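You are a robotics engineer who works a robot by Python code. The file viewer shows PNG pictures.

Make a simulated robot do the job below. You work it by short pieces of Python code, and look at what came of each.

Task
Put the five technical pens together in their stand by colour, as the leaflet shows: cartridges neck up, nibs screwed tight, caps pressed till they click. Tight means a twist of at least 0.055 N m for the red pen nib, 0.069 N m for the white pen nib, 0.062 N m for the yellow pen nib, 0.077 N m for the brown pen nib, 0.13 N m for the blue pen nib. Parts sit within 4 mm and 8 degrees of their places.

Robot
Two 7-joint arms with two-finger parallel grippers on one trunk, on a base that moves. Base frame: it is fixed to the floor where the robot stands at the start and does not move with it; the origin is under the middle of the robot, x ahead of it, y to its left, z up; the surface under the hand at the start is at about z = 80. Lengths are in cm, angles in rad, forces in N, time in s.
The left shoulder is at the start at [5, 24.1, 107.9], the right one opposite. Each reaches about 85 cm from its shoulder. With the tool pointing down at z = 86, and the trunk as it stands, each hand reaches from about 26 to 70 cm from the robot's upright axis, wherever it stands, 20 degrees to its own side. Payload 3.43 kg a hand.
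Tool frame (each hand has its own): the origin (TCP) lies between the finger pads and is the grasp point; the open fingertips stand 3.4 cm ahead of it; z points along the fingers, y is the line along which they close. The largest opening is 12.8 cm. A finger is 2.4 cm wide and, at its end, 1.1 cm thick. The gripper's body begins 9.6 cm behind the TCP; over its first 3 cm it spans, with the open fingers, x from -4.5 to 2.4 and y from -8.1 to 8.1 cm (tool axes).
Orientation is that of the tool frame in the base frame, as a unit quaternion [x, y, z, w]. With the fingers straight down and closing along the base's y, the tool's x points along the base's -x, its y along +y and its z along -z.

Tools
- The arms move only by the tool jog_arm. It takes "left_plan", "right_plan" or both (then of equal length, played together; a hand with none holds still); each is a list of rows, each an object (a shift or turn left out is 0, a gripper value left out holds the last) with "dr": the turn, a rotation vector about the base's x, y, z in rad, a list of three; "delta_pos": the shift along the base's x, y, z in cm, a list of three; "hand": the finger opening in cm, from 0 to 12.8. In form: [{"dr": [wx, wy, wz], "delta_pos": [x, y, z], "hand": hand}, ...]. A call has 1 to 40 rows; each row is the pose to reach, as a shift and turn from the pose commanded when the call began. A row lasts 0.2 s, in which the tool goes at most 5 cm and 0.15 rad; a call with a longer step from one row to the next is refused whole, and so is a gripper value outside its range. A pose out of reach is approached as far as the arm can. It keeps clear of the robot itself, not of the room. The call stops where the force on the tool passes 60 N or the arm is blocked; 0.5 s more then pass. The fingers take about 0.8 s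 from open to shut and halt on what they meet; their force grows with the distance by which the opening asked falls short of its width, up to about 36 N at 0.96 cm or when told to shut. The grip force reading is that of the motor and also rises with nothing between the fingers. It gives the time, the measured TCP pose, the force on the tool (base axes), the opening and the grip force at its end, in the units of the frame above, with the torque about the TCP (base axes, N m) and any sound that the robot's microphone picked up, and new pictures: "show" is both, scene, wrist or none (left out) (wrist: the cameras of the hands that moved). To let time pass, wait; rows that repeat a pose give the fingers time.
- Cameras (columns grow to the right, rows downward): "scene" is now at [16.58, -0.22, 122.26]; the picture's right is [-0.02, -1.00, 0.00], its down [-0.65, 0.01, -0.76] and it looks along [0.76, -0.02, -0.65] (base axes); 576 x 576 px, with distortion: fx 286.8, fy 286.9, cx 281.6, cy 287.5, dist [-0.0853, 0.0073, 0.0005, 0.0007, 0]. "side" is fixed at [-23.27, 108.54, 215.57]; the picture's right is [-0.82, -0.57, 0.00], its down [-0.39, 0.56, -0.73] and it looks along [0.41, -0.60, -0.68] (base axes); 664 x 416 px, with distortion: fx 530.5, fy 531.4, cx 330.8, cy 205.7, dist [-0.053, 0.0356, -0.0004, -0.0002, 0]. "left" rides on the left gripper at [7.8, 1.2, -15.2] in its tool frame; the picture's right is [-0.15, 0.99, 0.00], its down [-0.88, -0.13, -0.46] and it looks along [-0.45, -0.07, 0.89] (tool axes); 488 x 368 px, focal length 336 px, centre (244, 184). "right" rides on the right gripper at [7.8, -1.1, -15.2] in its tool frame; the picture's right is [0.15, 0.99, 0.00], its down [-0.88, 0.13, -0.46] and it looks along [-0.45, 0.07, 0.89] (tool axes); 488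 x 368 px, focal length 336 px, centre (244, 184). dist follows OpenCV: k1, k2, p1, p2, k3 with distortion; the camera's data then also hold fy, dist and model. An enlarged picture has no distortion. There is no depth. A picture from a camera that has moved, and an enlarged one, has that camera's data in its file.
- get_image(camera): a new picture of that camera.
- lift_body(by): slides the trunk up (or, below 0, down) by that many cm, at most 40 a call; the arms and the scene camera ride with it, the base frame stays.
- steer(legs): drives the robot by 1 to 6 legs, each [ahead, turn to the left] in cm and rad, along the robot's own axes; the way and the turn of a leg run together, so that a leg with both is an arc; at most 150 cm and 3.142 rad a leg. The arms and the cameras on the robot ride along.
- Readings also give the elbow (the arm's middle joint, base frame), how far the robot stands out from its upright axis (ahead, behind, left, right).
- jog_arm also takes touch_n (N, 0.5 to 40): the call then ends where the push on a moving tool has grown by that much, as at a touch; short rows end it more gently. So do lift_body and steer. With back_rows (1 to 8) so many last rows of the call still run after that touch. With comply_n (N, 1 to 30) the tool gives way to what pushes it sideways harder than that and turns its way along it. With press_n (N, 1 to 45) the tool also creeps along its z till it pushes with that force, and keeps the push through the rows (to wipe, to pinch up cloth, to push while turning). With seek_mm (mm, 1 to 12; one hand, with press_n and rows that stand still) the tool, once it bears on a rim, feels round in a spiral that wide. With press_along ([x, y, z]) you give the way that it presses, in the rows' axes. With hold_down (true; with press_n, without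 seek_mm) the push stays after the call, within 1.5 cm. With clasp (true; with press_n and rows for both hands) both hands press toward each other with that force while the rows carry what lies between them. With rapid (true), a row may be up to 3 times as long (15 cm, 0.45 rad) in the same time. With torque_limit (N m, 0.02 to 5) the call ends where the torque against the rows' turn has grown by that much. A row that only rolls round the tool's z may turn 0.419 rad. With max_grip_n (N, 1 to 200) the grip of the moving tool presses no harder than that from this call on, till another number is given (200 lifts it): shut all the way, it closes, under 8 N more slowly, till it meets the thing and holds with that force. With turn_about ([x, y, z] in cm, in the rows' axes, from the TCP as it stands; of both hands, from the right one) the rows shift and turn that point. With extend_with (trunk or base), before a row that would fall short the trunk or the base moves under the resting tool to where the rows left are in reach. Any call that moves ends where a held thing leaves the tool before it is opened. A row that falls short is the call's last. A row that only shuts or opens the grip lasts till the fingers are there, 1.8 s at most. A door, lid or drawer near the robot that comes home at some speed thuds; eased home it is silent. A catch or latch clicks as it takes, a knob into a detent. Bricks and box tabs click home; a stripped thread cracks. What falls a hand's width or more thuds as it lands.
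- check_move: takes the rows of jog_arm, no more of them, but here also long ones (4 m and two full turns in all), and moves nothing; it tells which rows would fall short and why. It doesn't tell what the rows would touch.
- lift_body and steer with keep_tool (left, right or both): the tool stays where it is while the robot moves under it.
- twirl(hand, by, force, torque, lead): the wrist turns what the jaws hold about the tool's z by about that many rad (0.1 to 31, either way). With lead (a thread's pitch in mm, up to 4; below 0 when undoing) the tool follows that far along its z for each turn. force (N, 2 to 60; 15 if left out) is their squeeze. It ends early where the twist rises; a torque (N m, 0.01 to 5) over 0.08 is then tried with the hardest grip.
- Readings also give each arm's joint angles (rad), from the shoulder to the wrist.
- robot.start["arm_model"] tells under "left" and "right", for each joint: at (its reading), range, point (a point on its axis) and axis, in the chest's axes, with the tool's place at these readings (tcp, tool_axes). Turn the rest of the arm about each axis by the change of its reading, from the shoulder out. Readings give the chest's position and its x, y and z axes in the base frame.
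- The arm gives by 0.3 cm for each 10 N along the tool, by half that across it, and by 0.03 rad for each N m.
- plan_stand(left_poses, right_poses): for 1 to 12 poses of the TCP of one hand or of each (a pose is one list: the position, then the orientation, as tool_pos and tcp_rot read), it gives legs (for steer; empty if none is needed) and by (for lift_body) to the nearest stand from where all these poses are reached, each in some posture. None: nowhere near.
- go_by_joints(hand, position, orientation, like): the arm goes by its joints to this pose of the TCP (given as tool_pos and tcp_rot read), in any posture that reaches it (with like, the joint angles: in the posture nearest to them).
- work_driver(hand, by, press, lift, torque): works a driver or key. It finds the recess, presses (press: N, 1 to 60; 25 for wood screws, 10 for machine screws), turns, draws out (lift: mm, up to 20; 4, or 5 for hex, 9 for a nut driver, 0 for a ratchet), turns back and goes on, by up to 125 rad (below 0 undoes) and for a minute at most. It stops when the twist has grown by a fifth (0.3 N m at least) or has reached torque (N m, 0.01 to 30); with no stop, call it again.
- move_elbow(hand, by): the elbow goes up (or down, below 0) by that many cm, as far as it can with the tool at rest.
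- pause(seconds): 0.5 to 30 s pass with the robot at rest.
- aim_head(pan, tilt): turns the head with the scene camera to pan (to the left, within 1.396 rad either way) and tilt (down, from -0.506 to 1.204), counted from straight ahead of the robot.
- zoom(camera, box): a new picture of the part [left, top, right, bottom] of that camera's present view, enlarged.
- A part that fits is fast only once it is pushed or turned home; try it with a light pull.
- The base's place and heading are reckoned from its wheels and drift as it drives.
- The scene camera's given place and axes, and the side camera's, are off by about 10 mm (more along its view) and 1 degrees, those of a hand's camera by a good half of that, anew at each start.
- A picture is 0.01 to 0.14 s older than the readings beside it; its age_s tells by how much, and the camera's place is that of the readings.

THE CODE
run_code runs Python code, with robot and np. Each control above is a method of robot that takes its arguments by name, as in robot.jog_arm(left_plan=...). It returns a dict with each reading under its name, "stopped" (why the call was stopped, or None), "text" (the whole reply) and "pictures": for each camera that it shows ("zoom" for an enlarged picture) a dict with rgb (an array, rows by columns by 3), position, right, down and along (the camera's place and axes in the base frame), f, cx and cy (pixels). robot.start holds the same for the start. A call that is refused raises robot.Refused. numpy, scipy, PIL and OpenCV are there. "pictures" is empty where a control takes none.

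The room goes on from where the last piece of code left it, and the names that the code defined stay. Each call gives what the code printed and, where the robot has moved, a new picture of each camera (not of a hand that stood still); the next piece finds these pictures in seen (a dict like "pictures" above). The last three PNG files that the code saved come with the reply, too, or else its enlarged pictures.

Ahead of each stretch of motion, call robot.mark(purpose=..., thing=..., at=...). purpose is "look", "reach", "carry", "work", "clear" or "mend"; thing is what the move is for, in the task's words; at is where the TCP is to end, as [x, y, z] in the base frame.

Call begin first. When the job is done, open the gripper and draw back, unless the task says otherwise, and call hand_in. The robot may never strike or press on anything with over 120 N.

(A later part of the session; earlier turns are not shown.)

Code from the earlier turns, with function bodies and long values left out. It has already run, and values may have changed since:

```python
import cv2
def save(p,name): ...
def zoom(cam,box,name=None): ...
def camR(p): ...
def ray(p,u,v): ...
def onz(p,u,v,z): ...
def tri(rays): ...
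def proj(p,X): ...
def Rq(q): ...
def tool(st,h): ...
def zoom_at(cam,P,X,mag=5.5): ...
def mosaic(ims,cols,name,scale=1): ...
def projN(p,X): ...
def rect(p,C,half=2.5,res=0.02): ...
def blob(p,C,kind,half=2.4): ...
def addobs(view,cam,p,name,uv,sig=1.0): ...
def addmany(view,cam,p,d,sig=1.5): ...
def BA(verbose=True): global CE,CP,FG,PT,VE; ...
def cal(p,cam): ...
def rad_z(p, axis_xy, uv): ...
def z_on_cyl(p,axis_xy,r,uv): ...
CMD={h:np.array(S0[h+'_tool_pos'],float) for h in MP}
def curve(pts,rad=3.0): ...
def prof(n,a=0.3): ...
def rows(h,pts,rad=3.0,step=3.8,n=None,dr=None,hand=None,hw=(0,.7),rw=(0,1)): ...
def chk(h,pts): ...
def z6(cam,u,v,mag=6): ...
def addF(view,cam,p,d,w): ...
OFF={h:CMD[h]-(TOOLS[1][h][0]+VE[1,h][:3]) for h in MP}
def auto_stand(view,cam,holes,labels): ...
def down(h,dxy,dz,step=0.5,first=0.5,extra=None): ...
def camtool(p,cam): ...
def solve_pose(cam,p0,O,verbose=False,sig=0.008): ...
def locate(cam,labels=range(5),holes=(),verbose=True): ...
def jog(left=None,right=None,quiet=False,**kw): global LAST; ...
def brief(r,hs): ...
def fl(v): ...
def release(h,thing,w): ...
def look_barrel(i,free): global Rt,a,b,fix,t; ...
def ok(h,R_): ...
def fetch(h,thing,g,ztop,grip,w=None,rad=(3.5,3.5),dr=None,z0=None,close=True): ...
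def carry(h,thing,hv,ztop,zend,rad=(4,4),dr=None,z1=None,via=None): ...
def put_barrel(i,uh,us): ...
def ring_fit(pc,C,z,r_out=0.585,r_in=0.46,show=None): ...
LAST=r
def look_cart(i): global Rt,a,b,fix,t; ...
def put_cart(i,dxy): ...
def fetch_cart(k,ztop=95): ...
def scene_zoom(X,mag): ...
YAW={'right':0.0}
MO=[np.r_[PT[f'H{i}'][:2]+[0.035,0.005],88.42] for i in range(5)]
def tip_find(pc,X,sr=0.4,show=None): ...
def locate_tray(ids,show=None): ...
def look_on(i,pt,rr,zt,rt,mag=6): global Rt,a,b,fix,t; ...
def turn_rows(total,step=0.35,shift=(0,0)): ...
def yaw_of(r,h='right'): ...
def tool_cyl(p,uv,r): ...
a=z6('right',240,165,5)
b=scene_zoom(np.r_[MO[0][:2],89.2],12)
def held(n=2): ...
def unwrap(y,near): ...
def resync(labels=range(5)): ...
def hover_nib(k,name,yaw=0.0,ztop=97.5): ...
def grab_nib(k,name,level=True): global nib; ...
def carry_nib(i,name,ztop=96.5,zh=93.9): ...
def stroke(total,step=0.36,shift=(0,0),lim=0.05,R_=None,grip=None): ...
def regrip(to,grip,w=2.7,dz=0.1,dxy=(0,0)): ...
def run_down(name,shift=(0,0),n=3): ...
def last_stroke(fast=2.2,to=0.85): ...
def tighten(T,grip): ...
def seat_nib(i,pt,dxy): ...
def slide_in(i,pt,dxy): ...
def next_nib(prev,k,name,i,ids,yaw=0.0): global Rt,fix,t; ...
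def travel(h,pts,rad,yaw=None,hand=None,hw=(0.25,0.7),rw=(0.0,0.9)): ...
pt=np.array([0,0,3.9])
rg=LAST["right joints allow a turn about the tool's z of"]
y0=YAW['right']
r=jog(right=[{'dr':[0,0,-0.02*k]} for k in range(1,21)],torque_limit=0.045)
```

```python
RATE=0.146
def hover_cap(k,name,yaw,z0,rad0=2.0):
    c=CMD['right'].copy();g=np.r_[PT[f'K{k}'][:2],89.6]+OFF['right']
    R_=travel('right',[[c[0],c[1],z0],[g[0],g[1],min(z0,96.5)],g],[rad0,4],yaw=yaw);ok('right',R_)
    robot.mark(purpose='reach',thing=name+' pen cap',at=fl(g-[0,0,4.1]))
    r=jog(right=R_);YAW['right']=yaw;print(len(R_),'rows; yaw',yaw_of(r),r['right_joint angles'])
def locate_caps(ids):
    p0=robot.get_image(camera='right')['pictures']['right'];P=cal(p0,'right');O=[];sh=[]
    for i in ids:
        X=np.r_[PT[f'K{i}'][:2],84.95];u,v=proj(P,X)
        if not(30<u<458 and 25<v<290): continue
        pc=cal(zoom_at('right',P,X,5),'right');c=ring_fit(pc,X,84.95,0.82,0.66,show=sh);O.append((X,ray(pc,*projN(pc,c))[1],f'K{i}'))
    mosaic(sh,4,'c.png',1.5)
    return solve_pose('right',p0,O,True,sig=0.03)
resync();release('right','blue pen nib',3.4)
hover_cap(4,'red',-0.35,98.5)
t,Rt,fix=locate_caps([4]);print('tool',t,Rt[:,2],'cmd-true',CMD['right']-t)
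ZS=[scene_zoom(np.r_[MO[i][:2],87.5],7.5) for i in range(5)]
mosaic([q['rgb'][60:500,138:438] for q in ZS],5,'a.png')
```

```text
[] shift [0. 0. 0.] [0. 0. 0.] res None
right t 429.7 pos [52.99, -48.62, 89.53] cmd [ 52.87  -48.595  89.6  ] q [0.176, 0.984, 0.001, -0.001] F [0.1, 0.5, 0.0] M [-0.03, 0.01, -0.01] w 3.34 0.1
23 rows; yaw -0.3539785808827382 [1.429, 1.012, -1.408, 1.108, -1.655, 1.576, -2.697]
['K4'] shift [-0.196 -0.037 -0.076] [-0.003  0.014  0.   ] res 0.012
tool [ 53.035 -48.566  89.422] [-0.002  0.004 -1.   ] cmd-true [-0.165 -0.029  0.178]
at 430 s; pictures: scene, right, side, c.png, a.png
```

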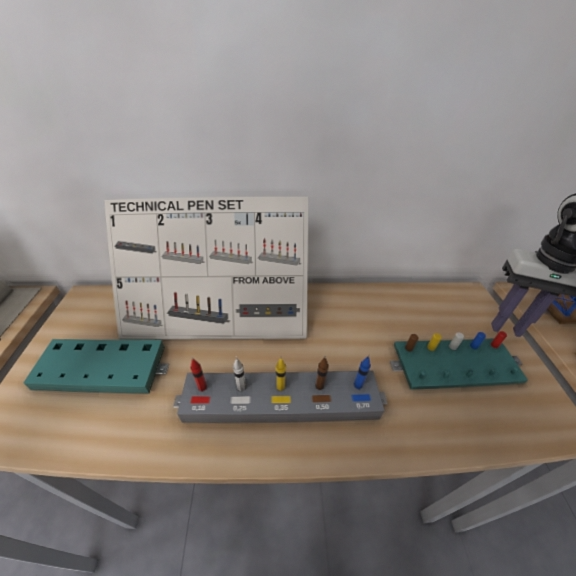

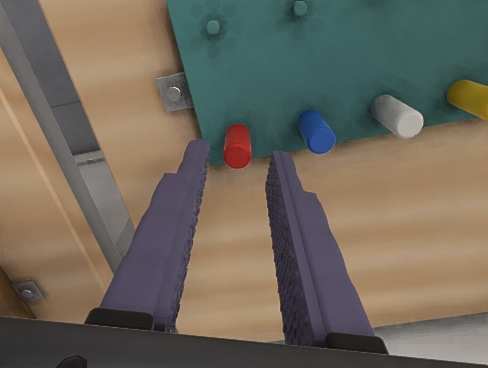

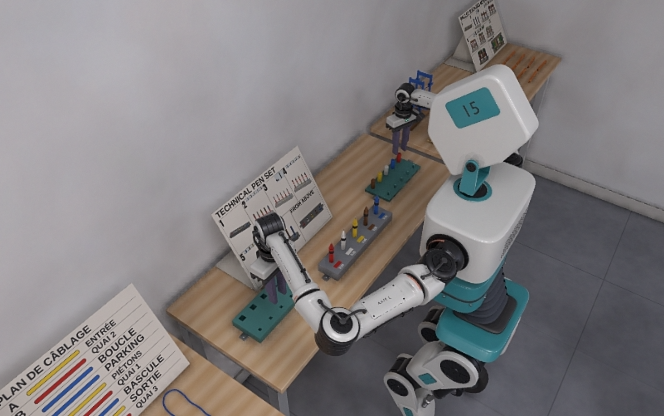

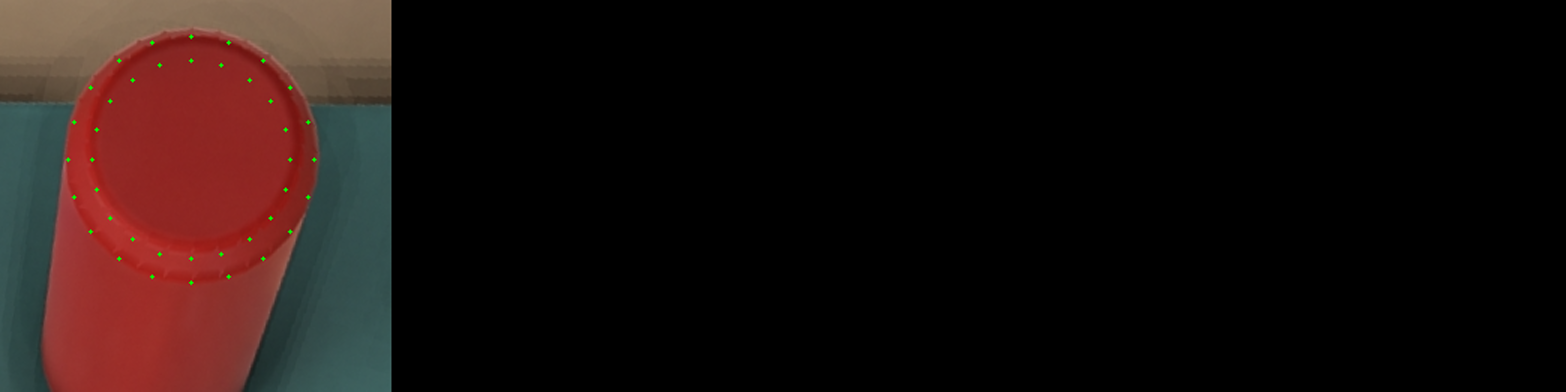

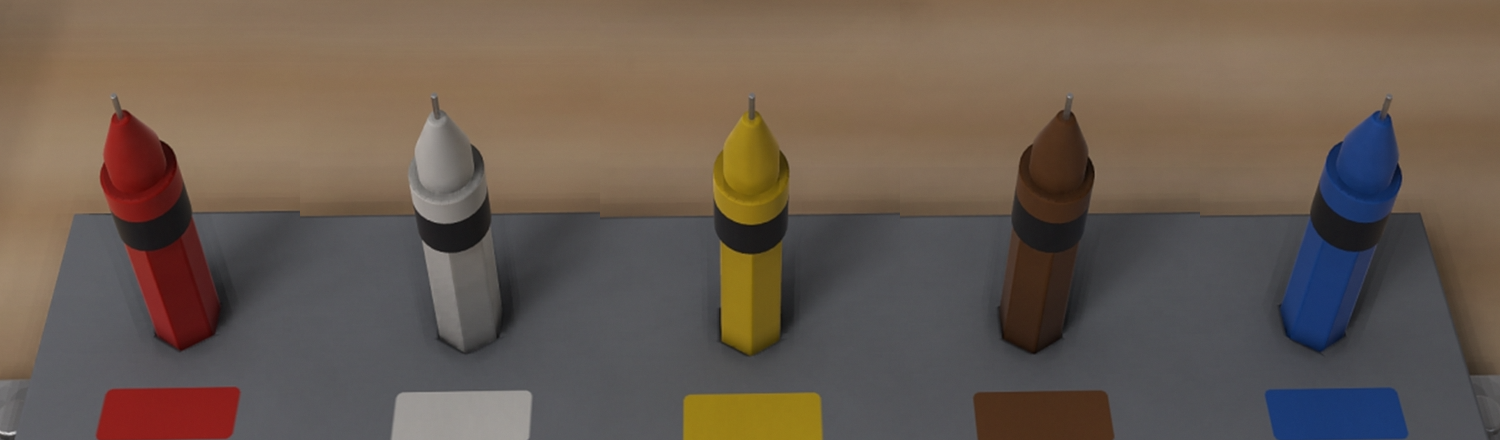

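```python
def locate_caps(ids):
    p0=robot.get_image(camera='right')['pictures']['right'];P=cal(p0,'right');O=[];sh=[]
    for i in ids:
        X=np.r_[PT[f'K{i}'][:2],84.76];u,v=proj(P,X)
        if not(30<u<458 and 25<v<290): continue
        pc=cal(zoom_at('right',P,X,5),'right');c=ring_fit(pc,X,84.76,0.845,0.83,show=sh);O.append((X,ray(pc,*projN(pc,c))[1],f'K{i}'))
    mosaic(sh,4,'c.png',1.2)
    return solve_pose('right',p0,O,True,sig=0.03)
def grab_cap(k,ids):
    global t,Rt,fix
    t,Rt,fix=locate_caps(ids);print('tool',t,Rt[:,2],'cmd-true',CMD['right']-t)
    assert np.linalg.norm(t[:2]-PT[f'K{k}'][:2])<0.5
    OFF['right']=CMD['right']-t
    g=CMD['right']+np.r_[PT[f'K{k}'][:2]-t[:2],85.5-t[2]]
    R_=rows('right',[[g[0],g[1],g[2]+2.8],g],rad=1,n=4);R_.append(dict(R_[-1],hand=0.0))
    r=jog(right=R_,max_grip_n=30);assert 1.45<r['right_gripper_width']<1.8 and not r['stopped']
cp=np.array([0,0,4.4])
def carry_cap(i,name,ztop=99.6):
    c=CMD['right'].copy();hv=np.r_[MO[i][:2],97.5]+OFF['right']
    R_=travel('right',[[c[0],c[1],ztop],[hv[0],hv[1],ztop],hv],[8,1.8],yaw=0.0,rw=(0.25,0.8));ok('right',R_)
    robot.mark(purpose='carry',thing=name+' pen cap',at=fl(hv-[0,0,3.0]))
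    r=jog(right=R_);YAW['right']=0.0
def look_cap(i,pt):
    global t,Rt,fix,a,b
    t,Rt,fix=locate('right');print('tool',t,Rt[:,2],'cmd-true',CMD['right']-t)
    Ph=fix(robot.get_image(camera='right')['pictures']['right'])
    a=z6('right',240,145,4.5);b=scene_zoom(np.r_[MO[i][:2],91],10);ims=[]
    for q,pc in((a,fix(a)),(b,cal(b,'scene'))):
        im=np.clip(255*(q['rgb']/255.)**0.7,0,255).astype(np.uint8)
        for ang in np.radians(np.arange(0,360,30)):
            e=np.array([np.cos(ang),np.sin(ang),0])
            if (Rt@e)[0]<0.1: cv2.circle(im,tuple(np.round(proj(pc,t+Rt@(pt+0.84*e))*16).astype(int)),18,(0,255,0),-1,cv2.LINE_AA,4)
            if e[0]<0.1: cv2.circle(im,tuple(np.round(proj(pc,np.r_[MO[i][:2],89.65]+0.85*e)*16).astype(int)),16,(255,0,255),-1,cv2.LINE_AA,4)
        ims.append(im)
    mosaic(ims,2,'b.png',1.5);print('foot',t+Rt@pt,'pen',MO[i])
grab_cap(4,[4,3,2])
carry_cap(0,'red')
look_cap(0,cp)
```

```text
['K4', 'K3', 'K2'] shift [-0.247 -0.002 -0.213] [-0.058  0.018  0.038] res 0.08
tool [ 52.985 -48.531  89.284] [-0.002  0.003 -1.   ] cmd-true [-0.114 -0.064  0.316]
right t 432.1 pos [52.73, -48.76, 85.86] cmd [ 52.756 -48.659  85.816] q [0.177, 0.984, 0.001, -0.001] F [-0.5, -0.2, -0.6] M [-0.03, -0.02, 0.0] w 1.58 28.9
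right t 438.0 pos [43.77, 12.93, 97.8] cmd [43.634 12.915 97.816] q [0.001, 1.0, 0.001, 0.0] F [0.8, 0.4, -0.1] M [0.02, -0.01, 0.0] w 1.57 28.9
['L0', 'L1', 'L2'] shift [0.057 0.024 0.108] [-0.035 -0.009  0.098] res 0.003
tool [43.693 13.017 97.84 ] [-0.001  0.003 -1.   ] cmd-true [-0.059 -0.102 -0.024]
foot [43.687 13.028 93.44 ] pen [43.748 12.978 88.42 ]
at 438 s; pictures: scene, right, side, c.png, b.png
```

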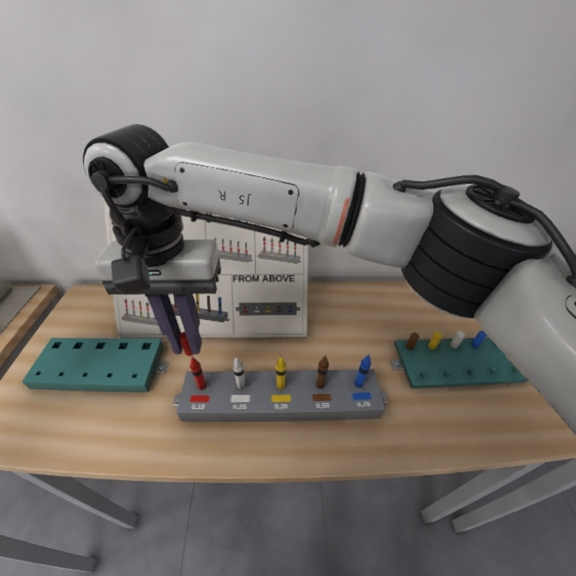

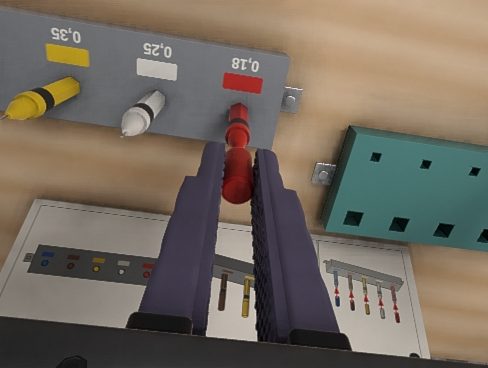

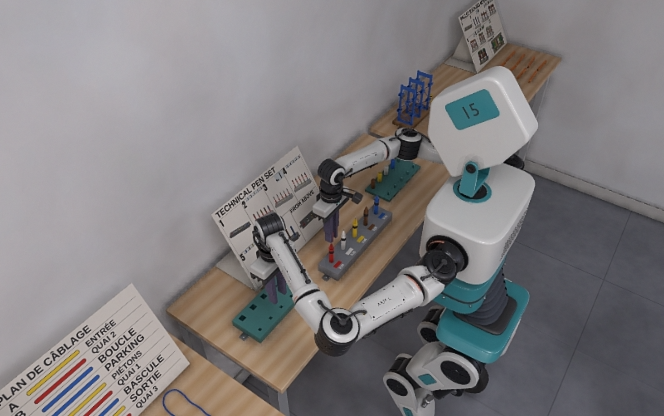

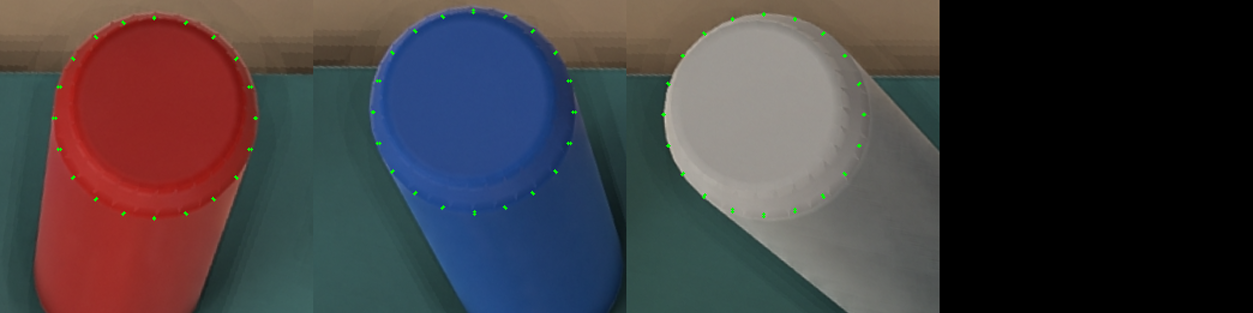

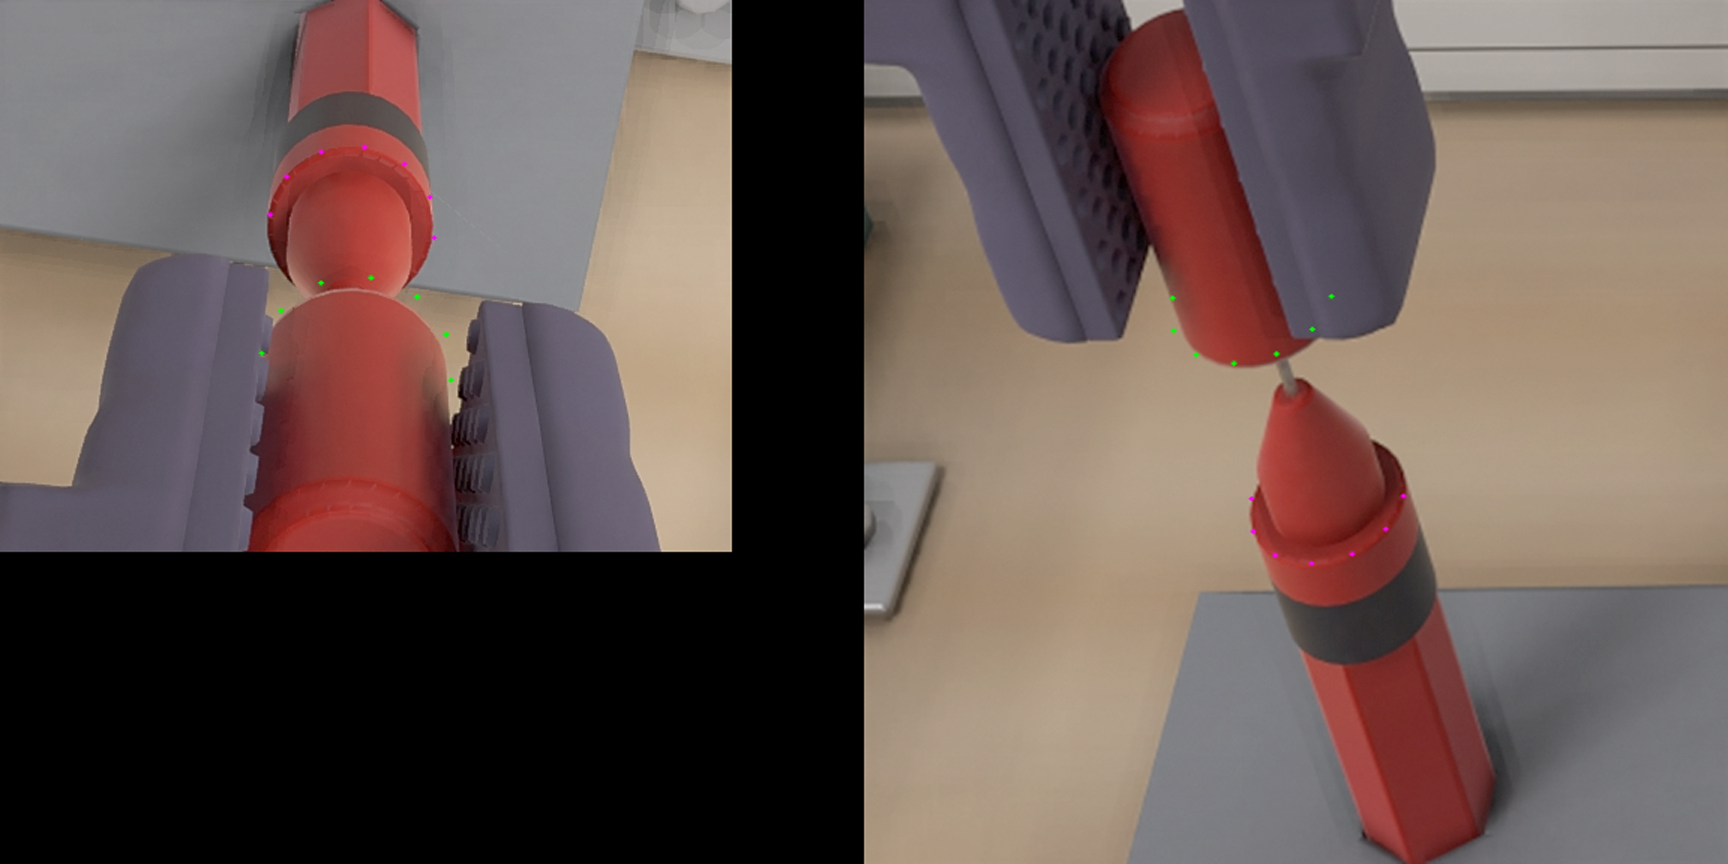

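```python
pt=np.array([-0.19,0,4.65])
r=jog(right=down('right',(-0.13,-0.05),3.7,step=0.37,first=0.7),touch_n=4)
look_cap(0,pt)
```

```text
right t 440.6 pos [43.47, 12.77, 94.63] cmd [43.504 12.865 94.629] q [0.001, 1.0, 0.001, 0.0] F [0.3, -0.1, 1.5] M [-0.01, 0.01, 0.0] w 1.57 28.5
STOPPED stopped in row 10 (right hand): the force on the tool changed by as much as was asked; the commanded pose now 
['L0', 'L1', 'L2'] shift [-0.071 -0.065  0.092] [-0.06   0.016  0.035] res 0.003
tool [43.491 12.922 94.542] [ 0.001  0.002 -1.   ] cmd-true [ 0.012 -0.057  0.087]
foot [43.685 12.928 89.892] pen [43.748 12.978 88.42 ]
at 441 s; pictures: scene, right, side, b.png
```

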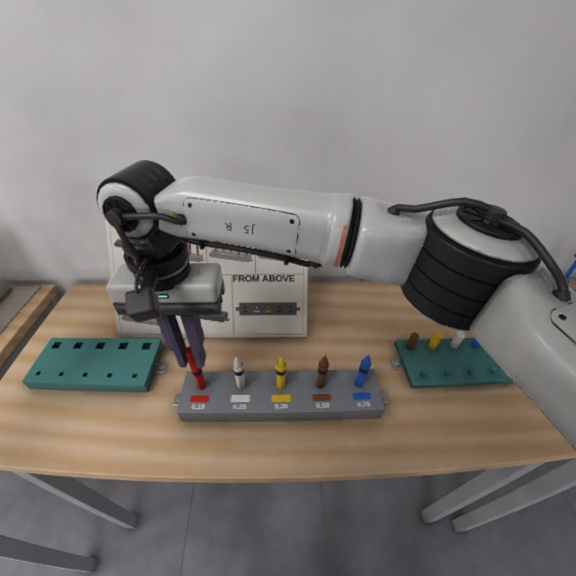

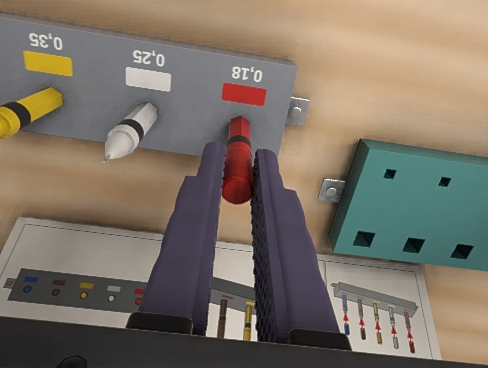

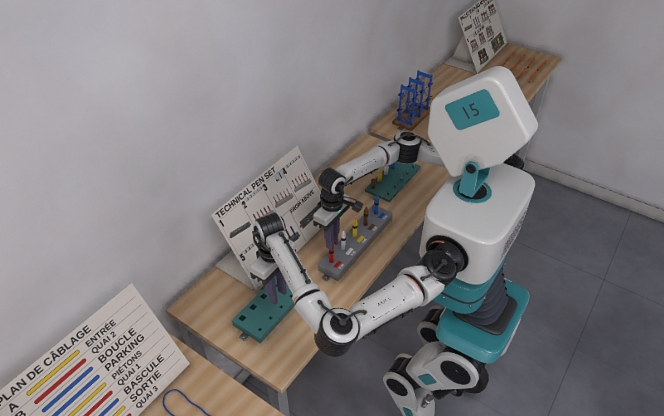

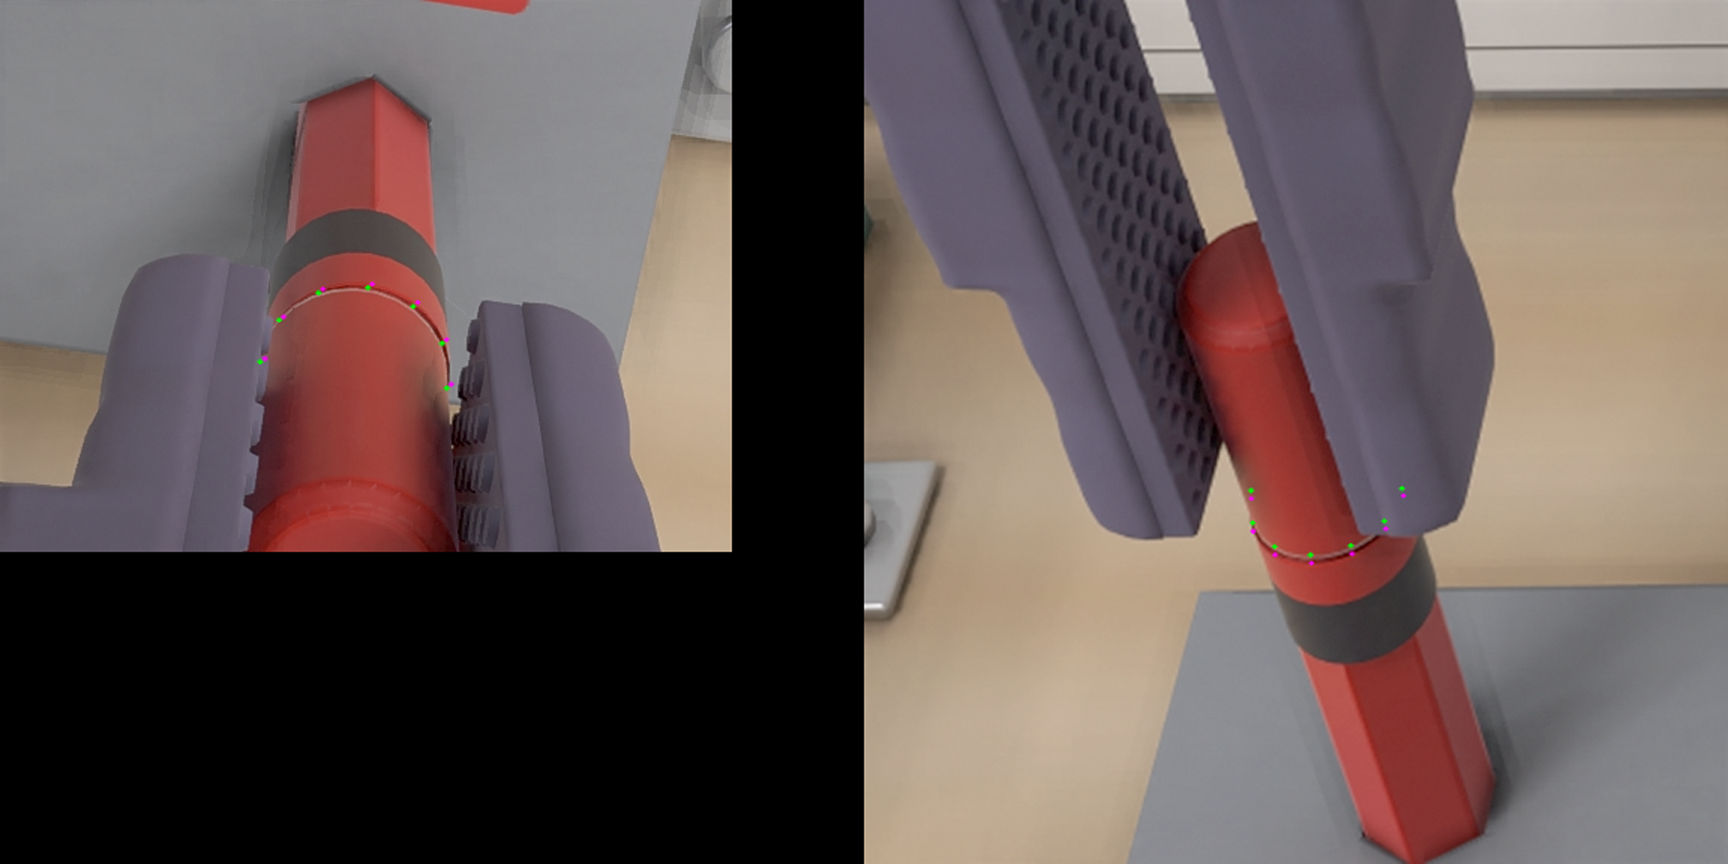

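```python
def sounds(r): return [l for l in r['text'].split('\n') if not l.startswith(('left','right_','right j','time','trunk','robot x','stands','chest','head'))]
print(sounds(LAST))
robot.mark(purpose='work',thing='red pen cap',at=fl(CMD['right']-[0,0,0.2]))
r=jog(right=[{'delta_pos':[0.02,0.02,-0.12*k]} for k in range(1,7)],touch_n=30);print(sounds(r))
look_cap(0,pt)
```

```text
["stopped in row 10 (right hand): the force on the tool changed by as much as was asked; the commanded pose now lies on the row's line, as far along as the tool got"]
right t 442.1 pos [43.42, 12.96, 94.42] cmd [43.524 12.885 93.909] q [0.001, 1.0, 0.001, -0.001] F [-1.4, -0.1, 11.0] M [-0.08, 0.13, -0.01] w 1.57 28.9
{'heard': 'snap'}
['heard: snap']
['L0', 'L1', 'L2'] shift [ 0.02   0.056 -0.006] [-0.014 -0.004  0.006] res 0.003
tool [43.55  12.995 94.398] [-0.001  0.002 -1.   ] cmd-true [-0.027 -0.111 -0.489]
foot [43.736 13.004 89.748] pen [43.748 12.978 88.42 ]
at 442 s; pictures: scene, side, b.png
```

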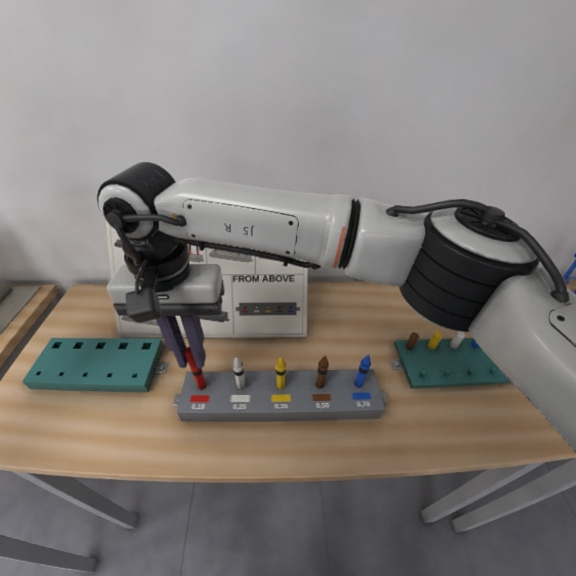

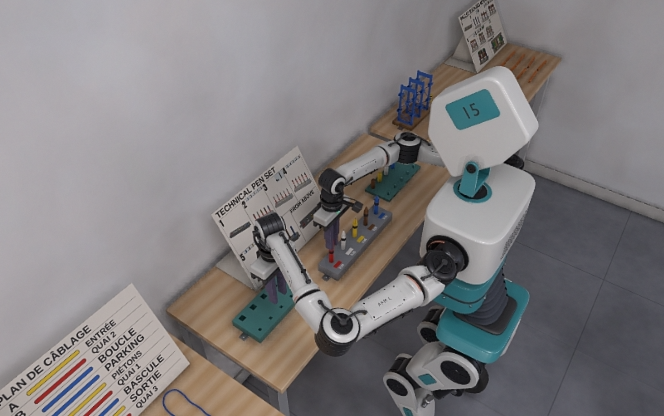

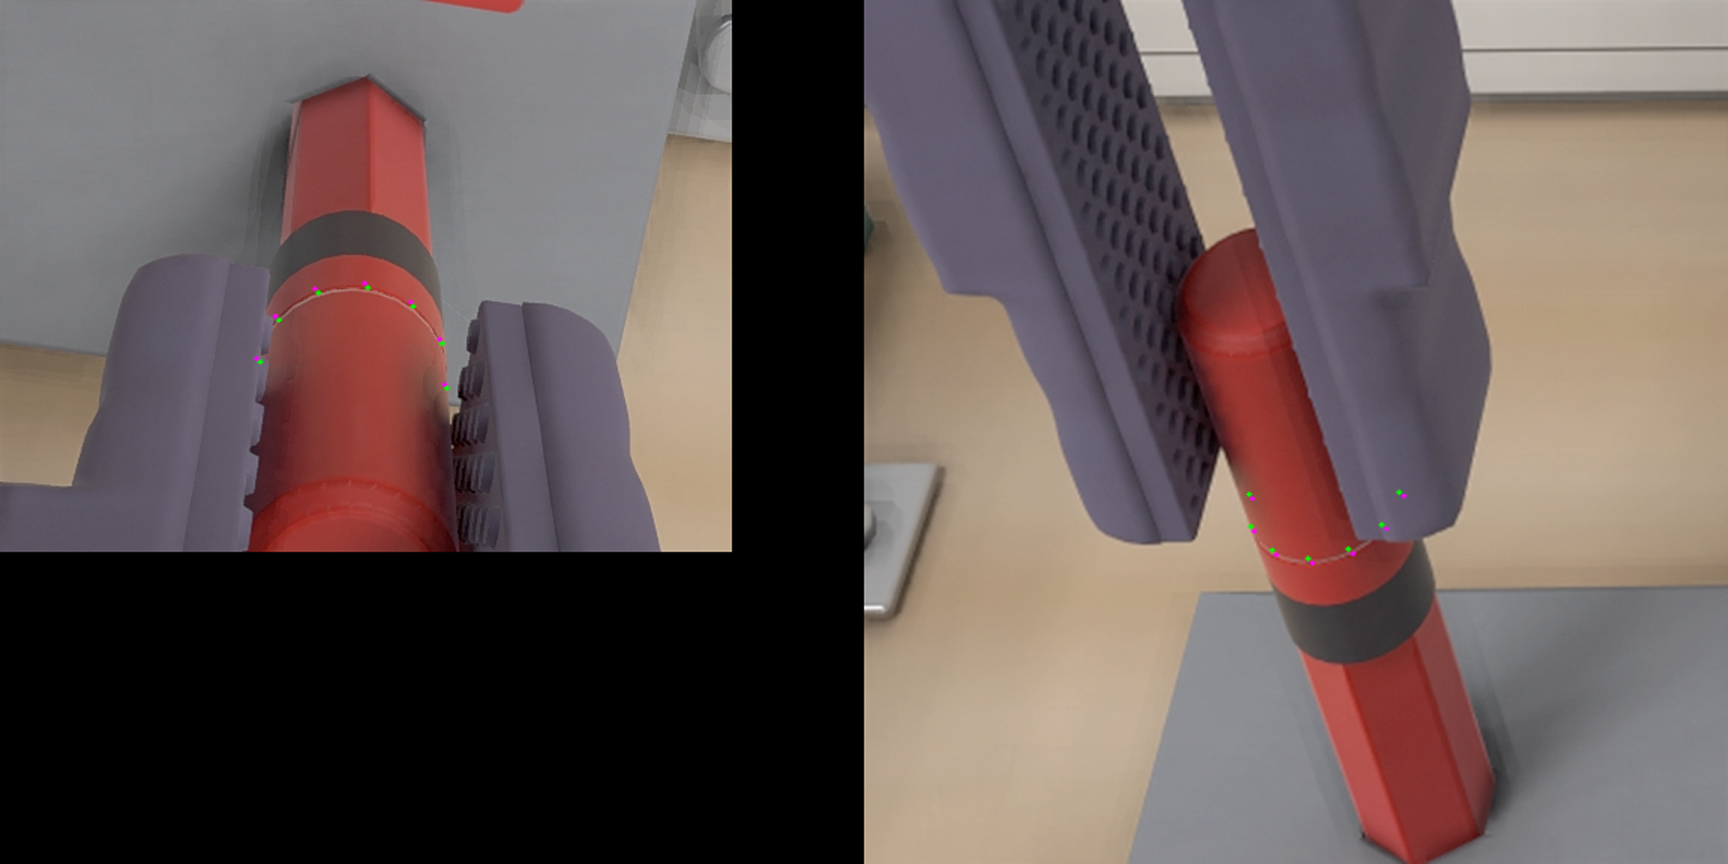

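```python
def let_go_cap(name):
    robot.mark(purpose='clear',thing=name+' pen cap',at=fl(CMD['right']+[0,0,0.4]))
    r=jog(right=[{'delta_pos':[0,0,0.4],'hand':2.4},{'delta_pos':[0,0,0.4],'hand':3.4}],quiet=True);print(sounds(r),r['right_gripper_width'])
def grab_cap(k,ids):
    global t,Rt,fix,zpick
    t,Rt,fix=locate_caps(ids);print('tool',t,Rt[:,2],'cmd-true',CMD['right']-t)
    assert np.linalg.norm(t[:2]-PT[f'K{k}'][:2])<0.5
    g=CMD['right']+np.r_[PT[f'K{k}'][:2]-t[:2]+[0.03,0],0];g[2]=85.65
    R_=rows('right',[[g[0],g[1],g[2]+2.8],g],rad=1,n=4);R_.append(dict(R_[-1],hand=0.0))
    r=jog(right=R_,max_grip_n=30);assert 1.45<r['right_gripper_width']<1.8 and not r['stopped']
def next_cap(prev,k,name,i,yaw):
    let_go_cap(prev);OFF['right']=np.array([-0.05,-0.07,0.05])
    hover_cap(k,name,yaw,100.0)
    save(scene_zoom(np.r_[MO[i-1][:2],89],8),'a.png')
    grab_cap(k,[k]);OFF['right']=np.array([-0.1,-0.07,0.05])
    carry_cap(i,name);look_cap(i,np.array([0,0,4.5]))
next_cap('red',2,'white',1,0.0)
```

```text
[] 3.37
right t 447.8 pos [53.0, -38.89, 89.48] cmd [ 52.904 -38.707  89.65 ] q [0.0, 1.0, 0.001, -0.001] F [-0.1, 0.2, -0.5] M [0.01, 0.0, 0.01] w 3.37 0.0
24 rows; yaw 1.999999999997334e-06 [1.442, 0.951, -1.428, 1.34, -1.651, 1.592, -2.756]
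['K2'] shift [-0.136 -0.038 -0.059] [-0.003  0.01   0.   ] res 0.009
tool [ 52.902 -38.806  89.574] [-0.003  0.002 -1.   ] cmd-true [0.002 0.099 0.076]
right t 449.9 pos [52.98, -38.49, 85.59] cmd [ 52.985 -38.539  85.65 ] q [0.001, 1.0, 0.0, 0.0] F [1.3, -0.7, 0.4] M [-0.04, -0.02, 0.0] w 1.64 23.0
right t 454.7 pos [43.54, 5.87, 97.51] cmd [43.615  5.884 97.55 ] q [0.001, 1.0, 0.0, 0.0] F [-0.2, 0.7, -0.5] M [0.03, 0.0, 0.0] w 1.63 27.7
['L0', 'L1', 'L2', 'L3'] shift [0.164 0.019 0.042] [-0.031 -0.035 -0.001] res 0.002
tool [43.702  5.871 97.522] [-0.002 -0.    -1.   ] cmd-true [-0.087  0.013  0.028]
foot [43.693  5.87  93.022] pen [43.715  5.954 88.42 ]
at 455 s; pictures: scene, right, side, a.png, c.png, b.png
```

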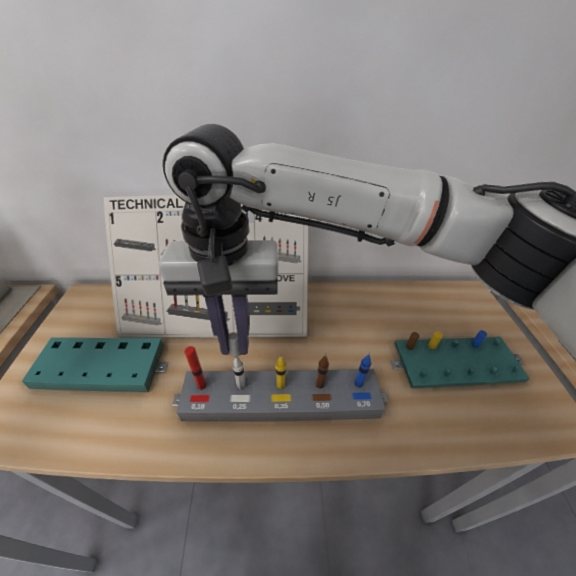

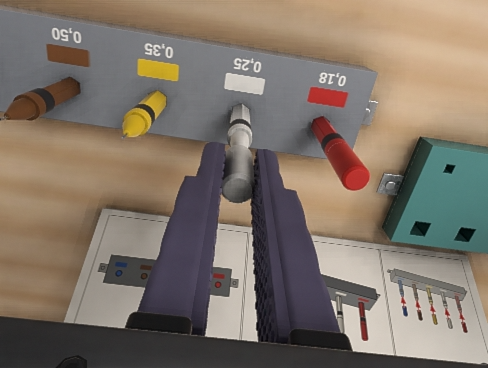

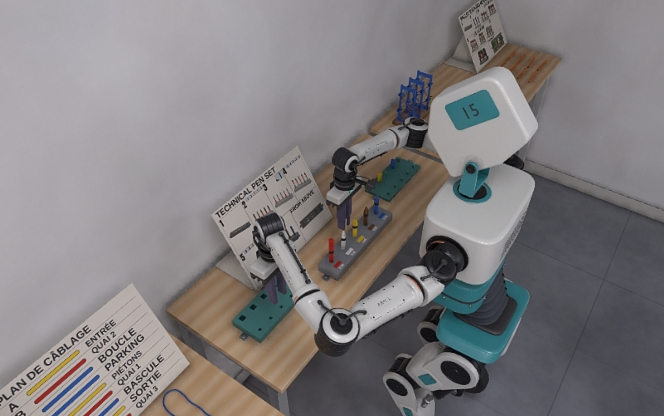

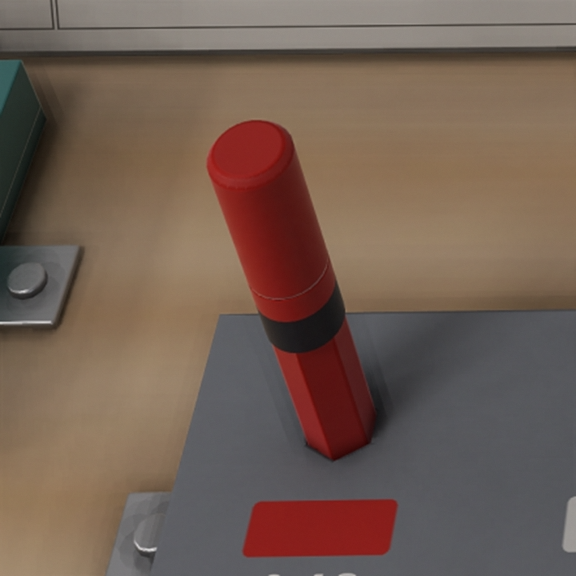

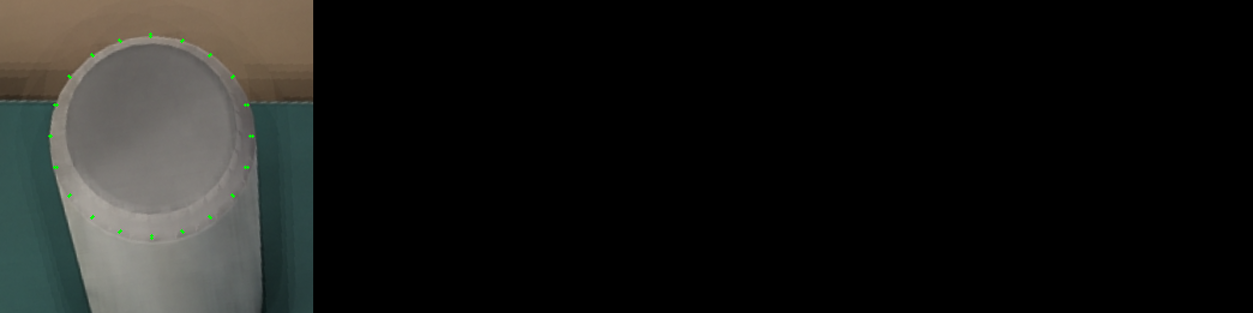

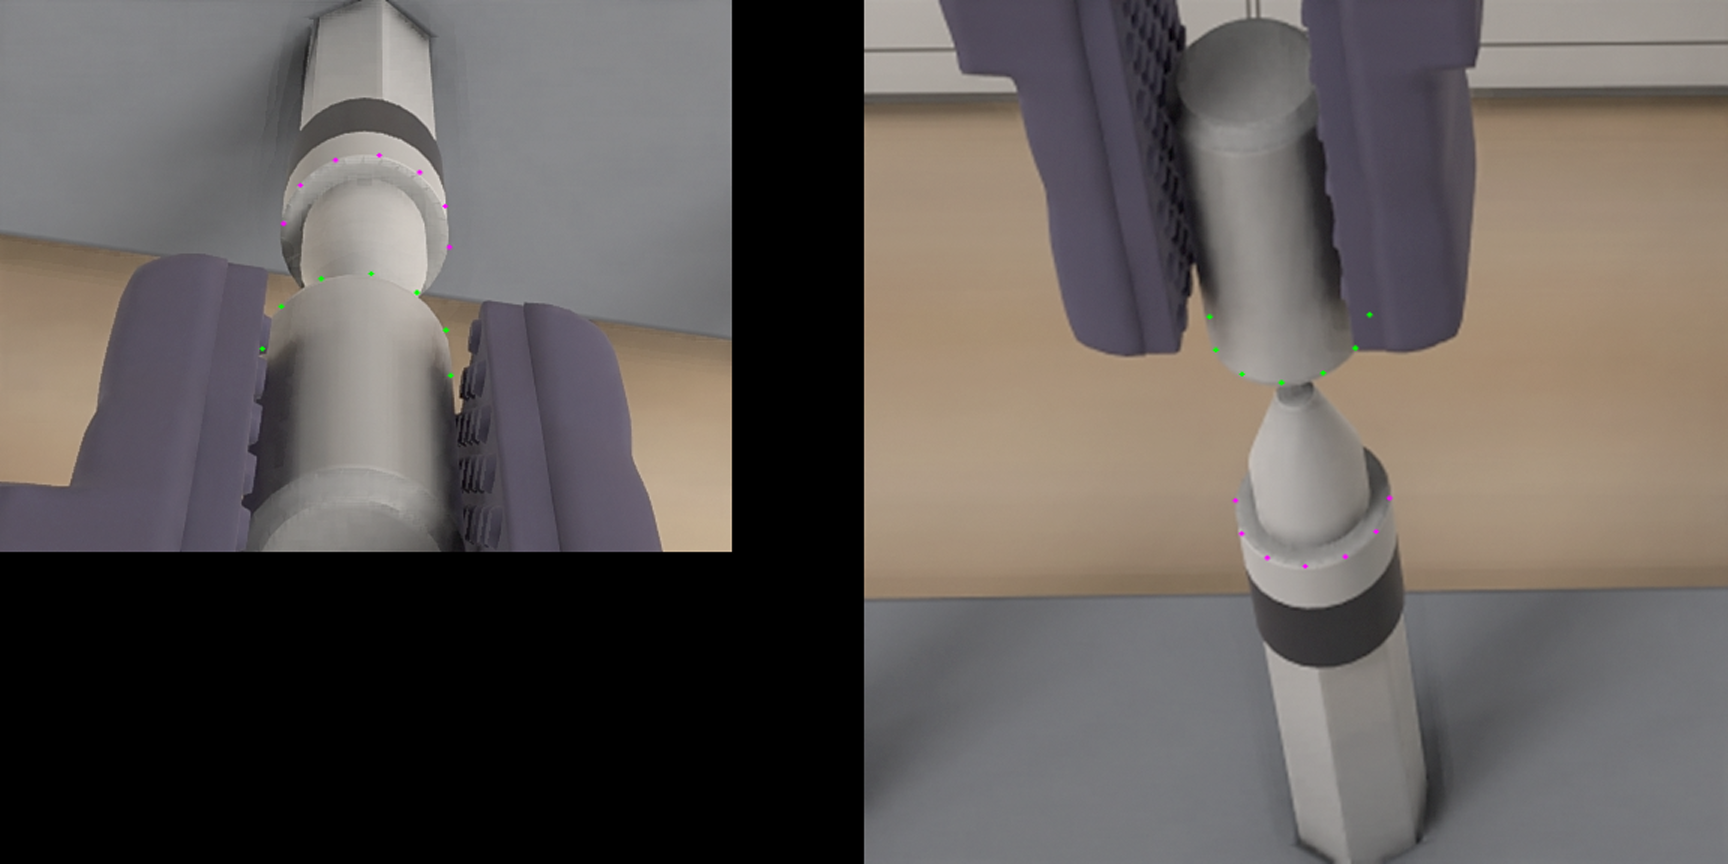

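```python
def press_cap(i,name,pt,dxy,over=0.6):
    D=(t+Rt@pt)[2]-89.75;zs=list(np.linspace(0,D-0.3,8)[1:])+list(np.arange(D-0.3+0.15,D+over+0.01,0.15))
    R_=[{'delta_pos':[float(dxy[0]*min(1,z/0.7)),float(dxy[1]*min(1,z/0.7)),float(-z)]} for z in zs]
    robot.mark(purpose='work',thing=name+' pen cap',at=fl(CMD['right']+[dxy[0],dxy[1],-D]))
    r=jog(right=R_,touch_n=30);look_cap(i,pt);return r
r=press_cap(1,'white',np.array([0,0,4.5]),(0.02,0.07))
```

```text
right t 457.8 pos [43.7, 5.9, 94.18] cmd [43.635  5.954 93.678] q [0.001, 1.0, 0.0, 0.001] F [-0.7, -0.1, 11.1] M [-0.14, 0.0, 0.0] w 1.63 27.6
{'heard': 'snap'}
['L0', 'L1', 'L2', 'L3'] shift [ 0.005 -0.072 -0.023] [-0.011 -0.002  0.002] res 0.001
tool [43.704  6.001 94.152] [-0.    -0.001 -1.   ] cmd-true [-0.069 -0.047 -0.474]
foot [43.703  5.998 89.652] pen [43.715  5.954 88.42 ]
at 458 s; pictures: scene, right, side, b.png
```

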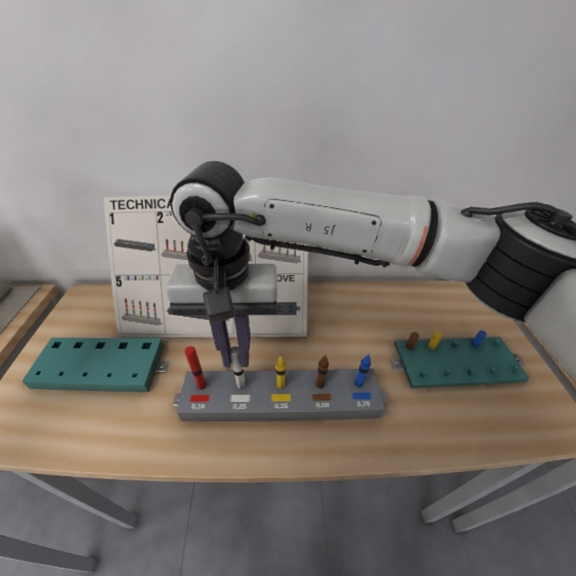

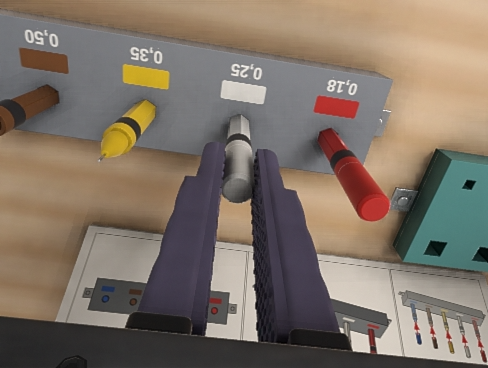

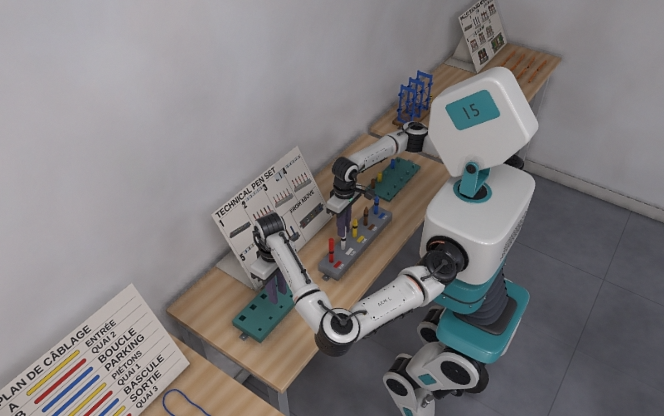

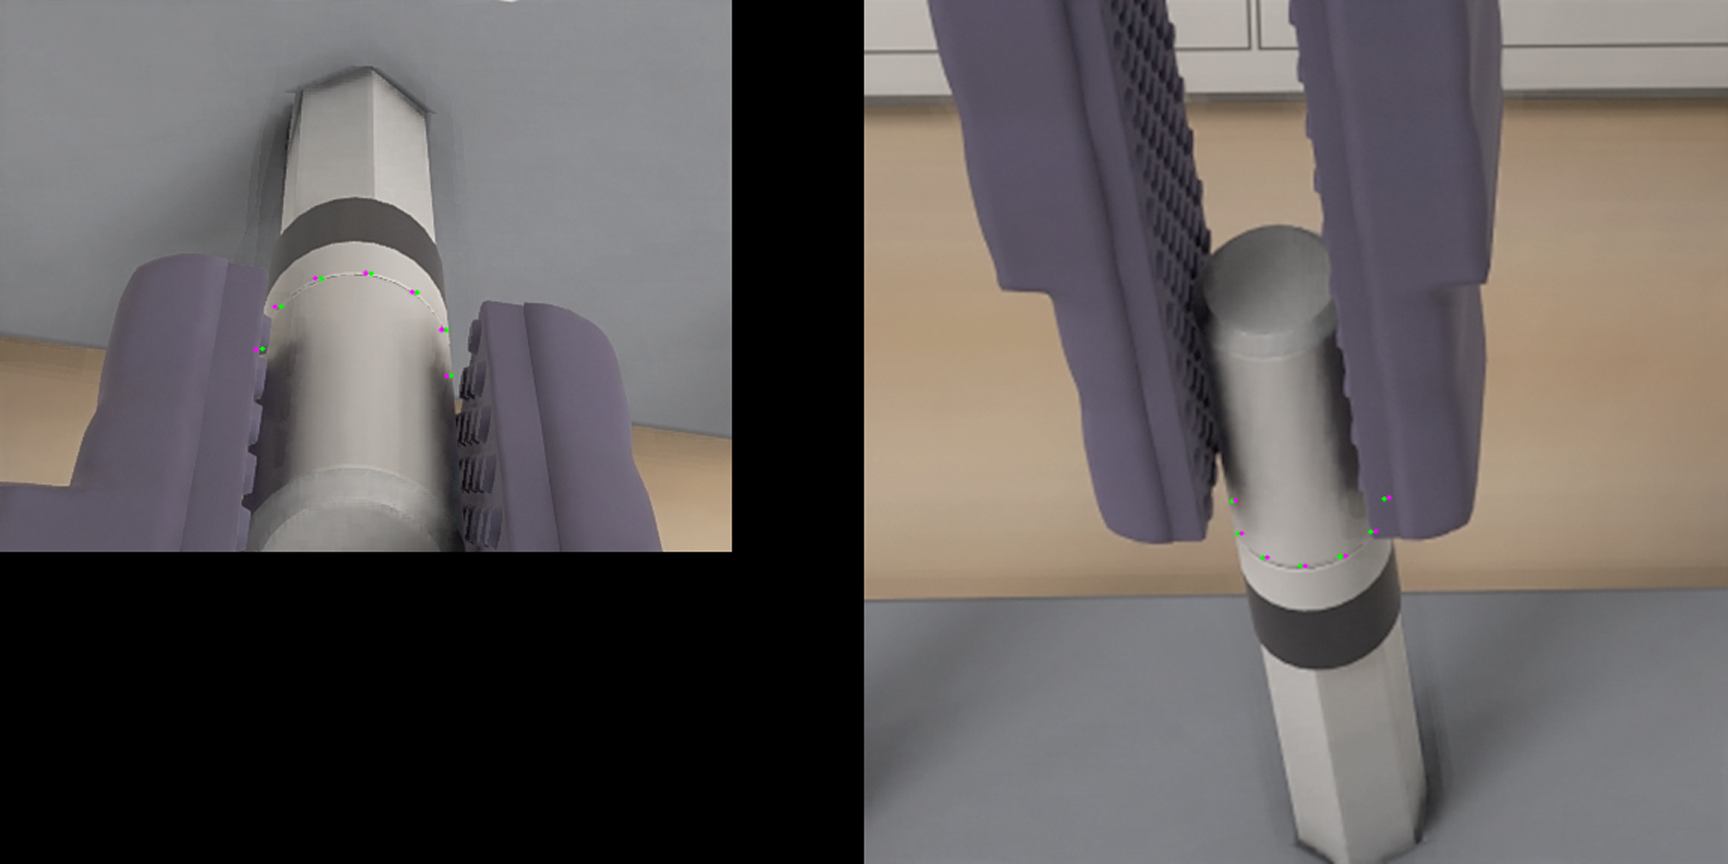

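```python
def next_cap(prev,k,name,i,yaw):
    let_go_cap(prev);OFF['right']=np.array([0.0,0.05,0.05])
    hover_cap(k,name,yaw,100.0)
    save(scene_zoom(np.r_[MO[i-1][:2],89],8),'a.png')
    grab_cap(k,[k]);OFF['right']=np.array([-0.07,-0.01,0.05])
    carry_cap(i,name);look_cap(i,np.array([0,0,4.5]))
next_cap('white',1,'yellow',2,0.0)
```

```text
[] 3.4
right t 462.8 pos [52.93, -33.51, 89.57] cmd [ 52.937 -33.581  89.65 ] q [0.001, 1.0, -0.001, 0.001] F [0.2, 0.3, -0.8] M [0.01, -0.03, 0.01] w 3.4 0.1
20 rows; yaw -0.001997999339325726 [1.457, 0.888, -1.457, 1.421, -1.646, 1.583, -2.611]
['K1'] shift [-0.014 -0.018 -0.007] [-0.001  0.001 -0.   ] res 0.001
tool [ 52.846 -33.503  89.563] [ 0.    -0.001 -1.   ] cmd-true [ 0.091 -0.077  0.087]
right t 465.0 pos [53.09, -33.6, 85.72] cmd [ 53.058 -33.708  85.65 ] q [0.001, 1.0, 0.0, 0.001] F [0.1, -0.7, 0.3] M [0.01, 0.03, -0.02] w 1.63 28.2
right t 468.8 pos [43.76, -0.9, 97.7] cmd [43.614 -1.079 97.55 ] q [0.001, 1.0, 0.0, 0.001] F [0.3, 0.5, -0.6] M [-0.01, 0.0, -0.03] w 1.63 27.9
['L0', 'L1', 'L2', 'L3', 'L4'] shift [ 0.042 -0.095  0.139] [-0.046 -0.004  0.11 ] res 0.004
tool [43.769 -0.986 97.744] [-0.001  0.    -1.   ] cmd-true [-0.155 -0.094 -0.194]
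foot [43.766 -0.984 93.244] pen [43.684 -1.069 88.42 ]
at 469 s; pictures: scene, right, side, a.png, c.png, b.png
```

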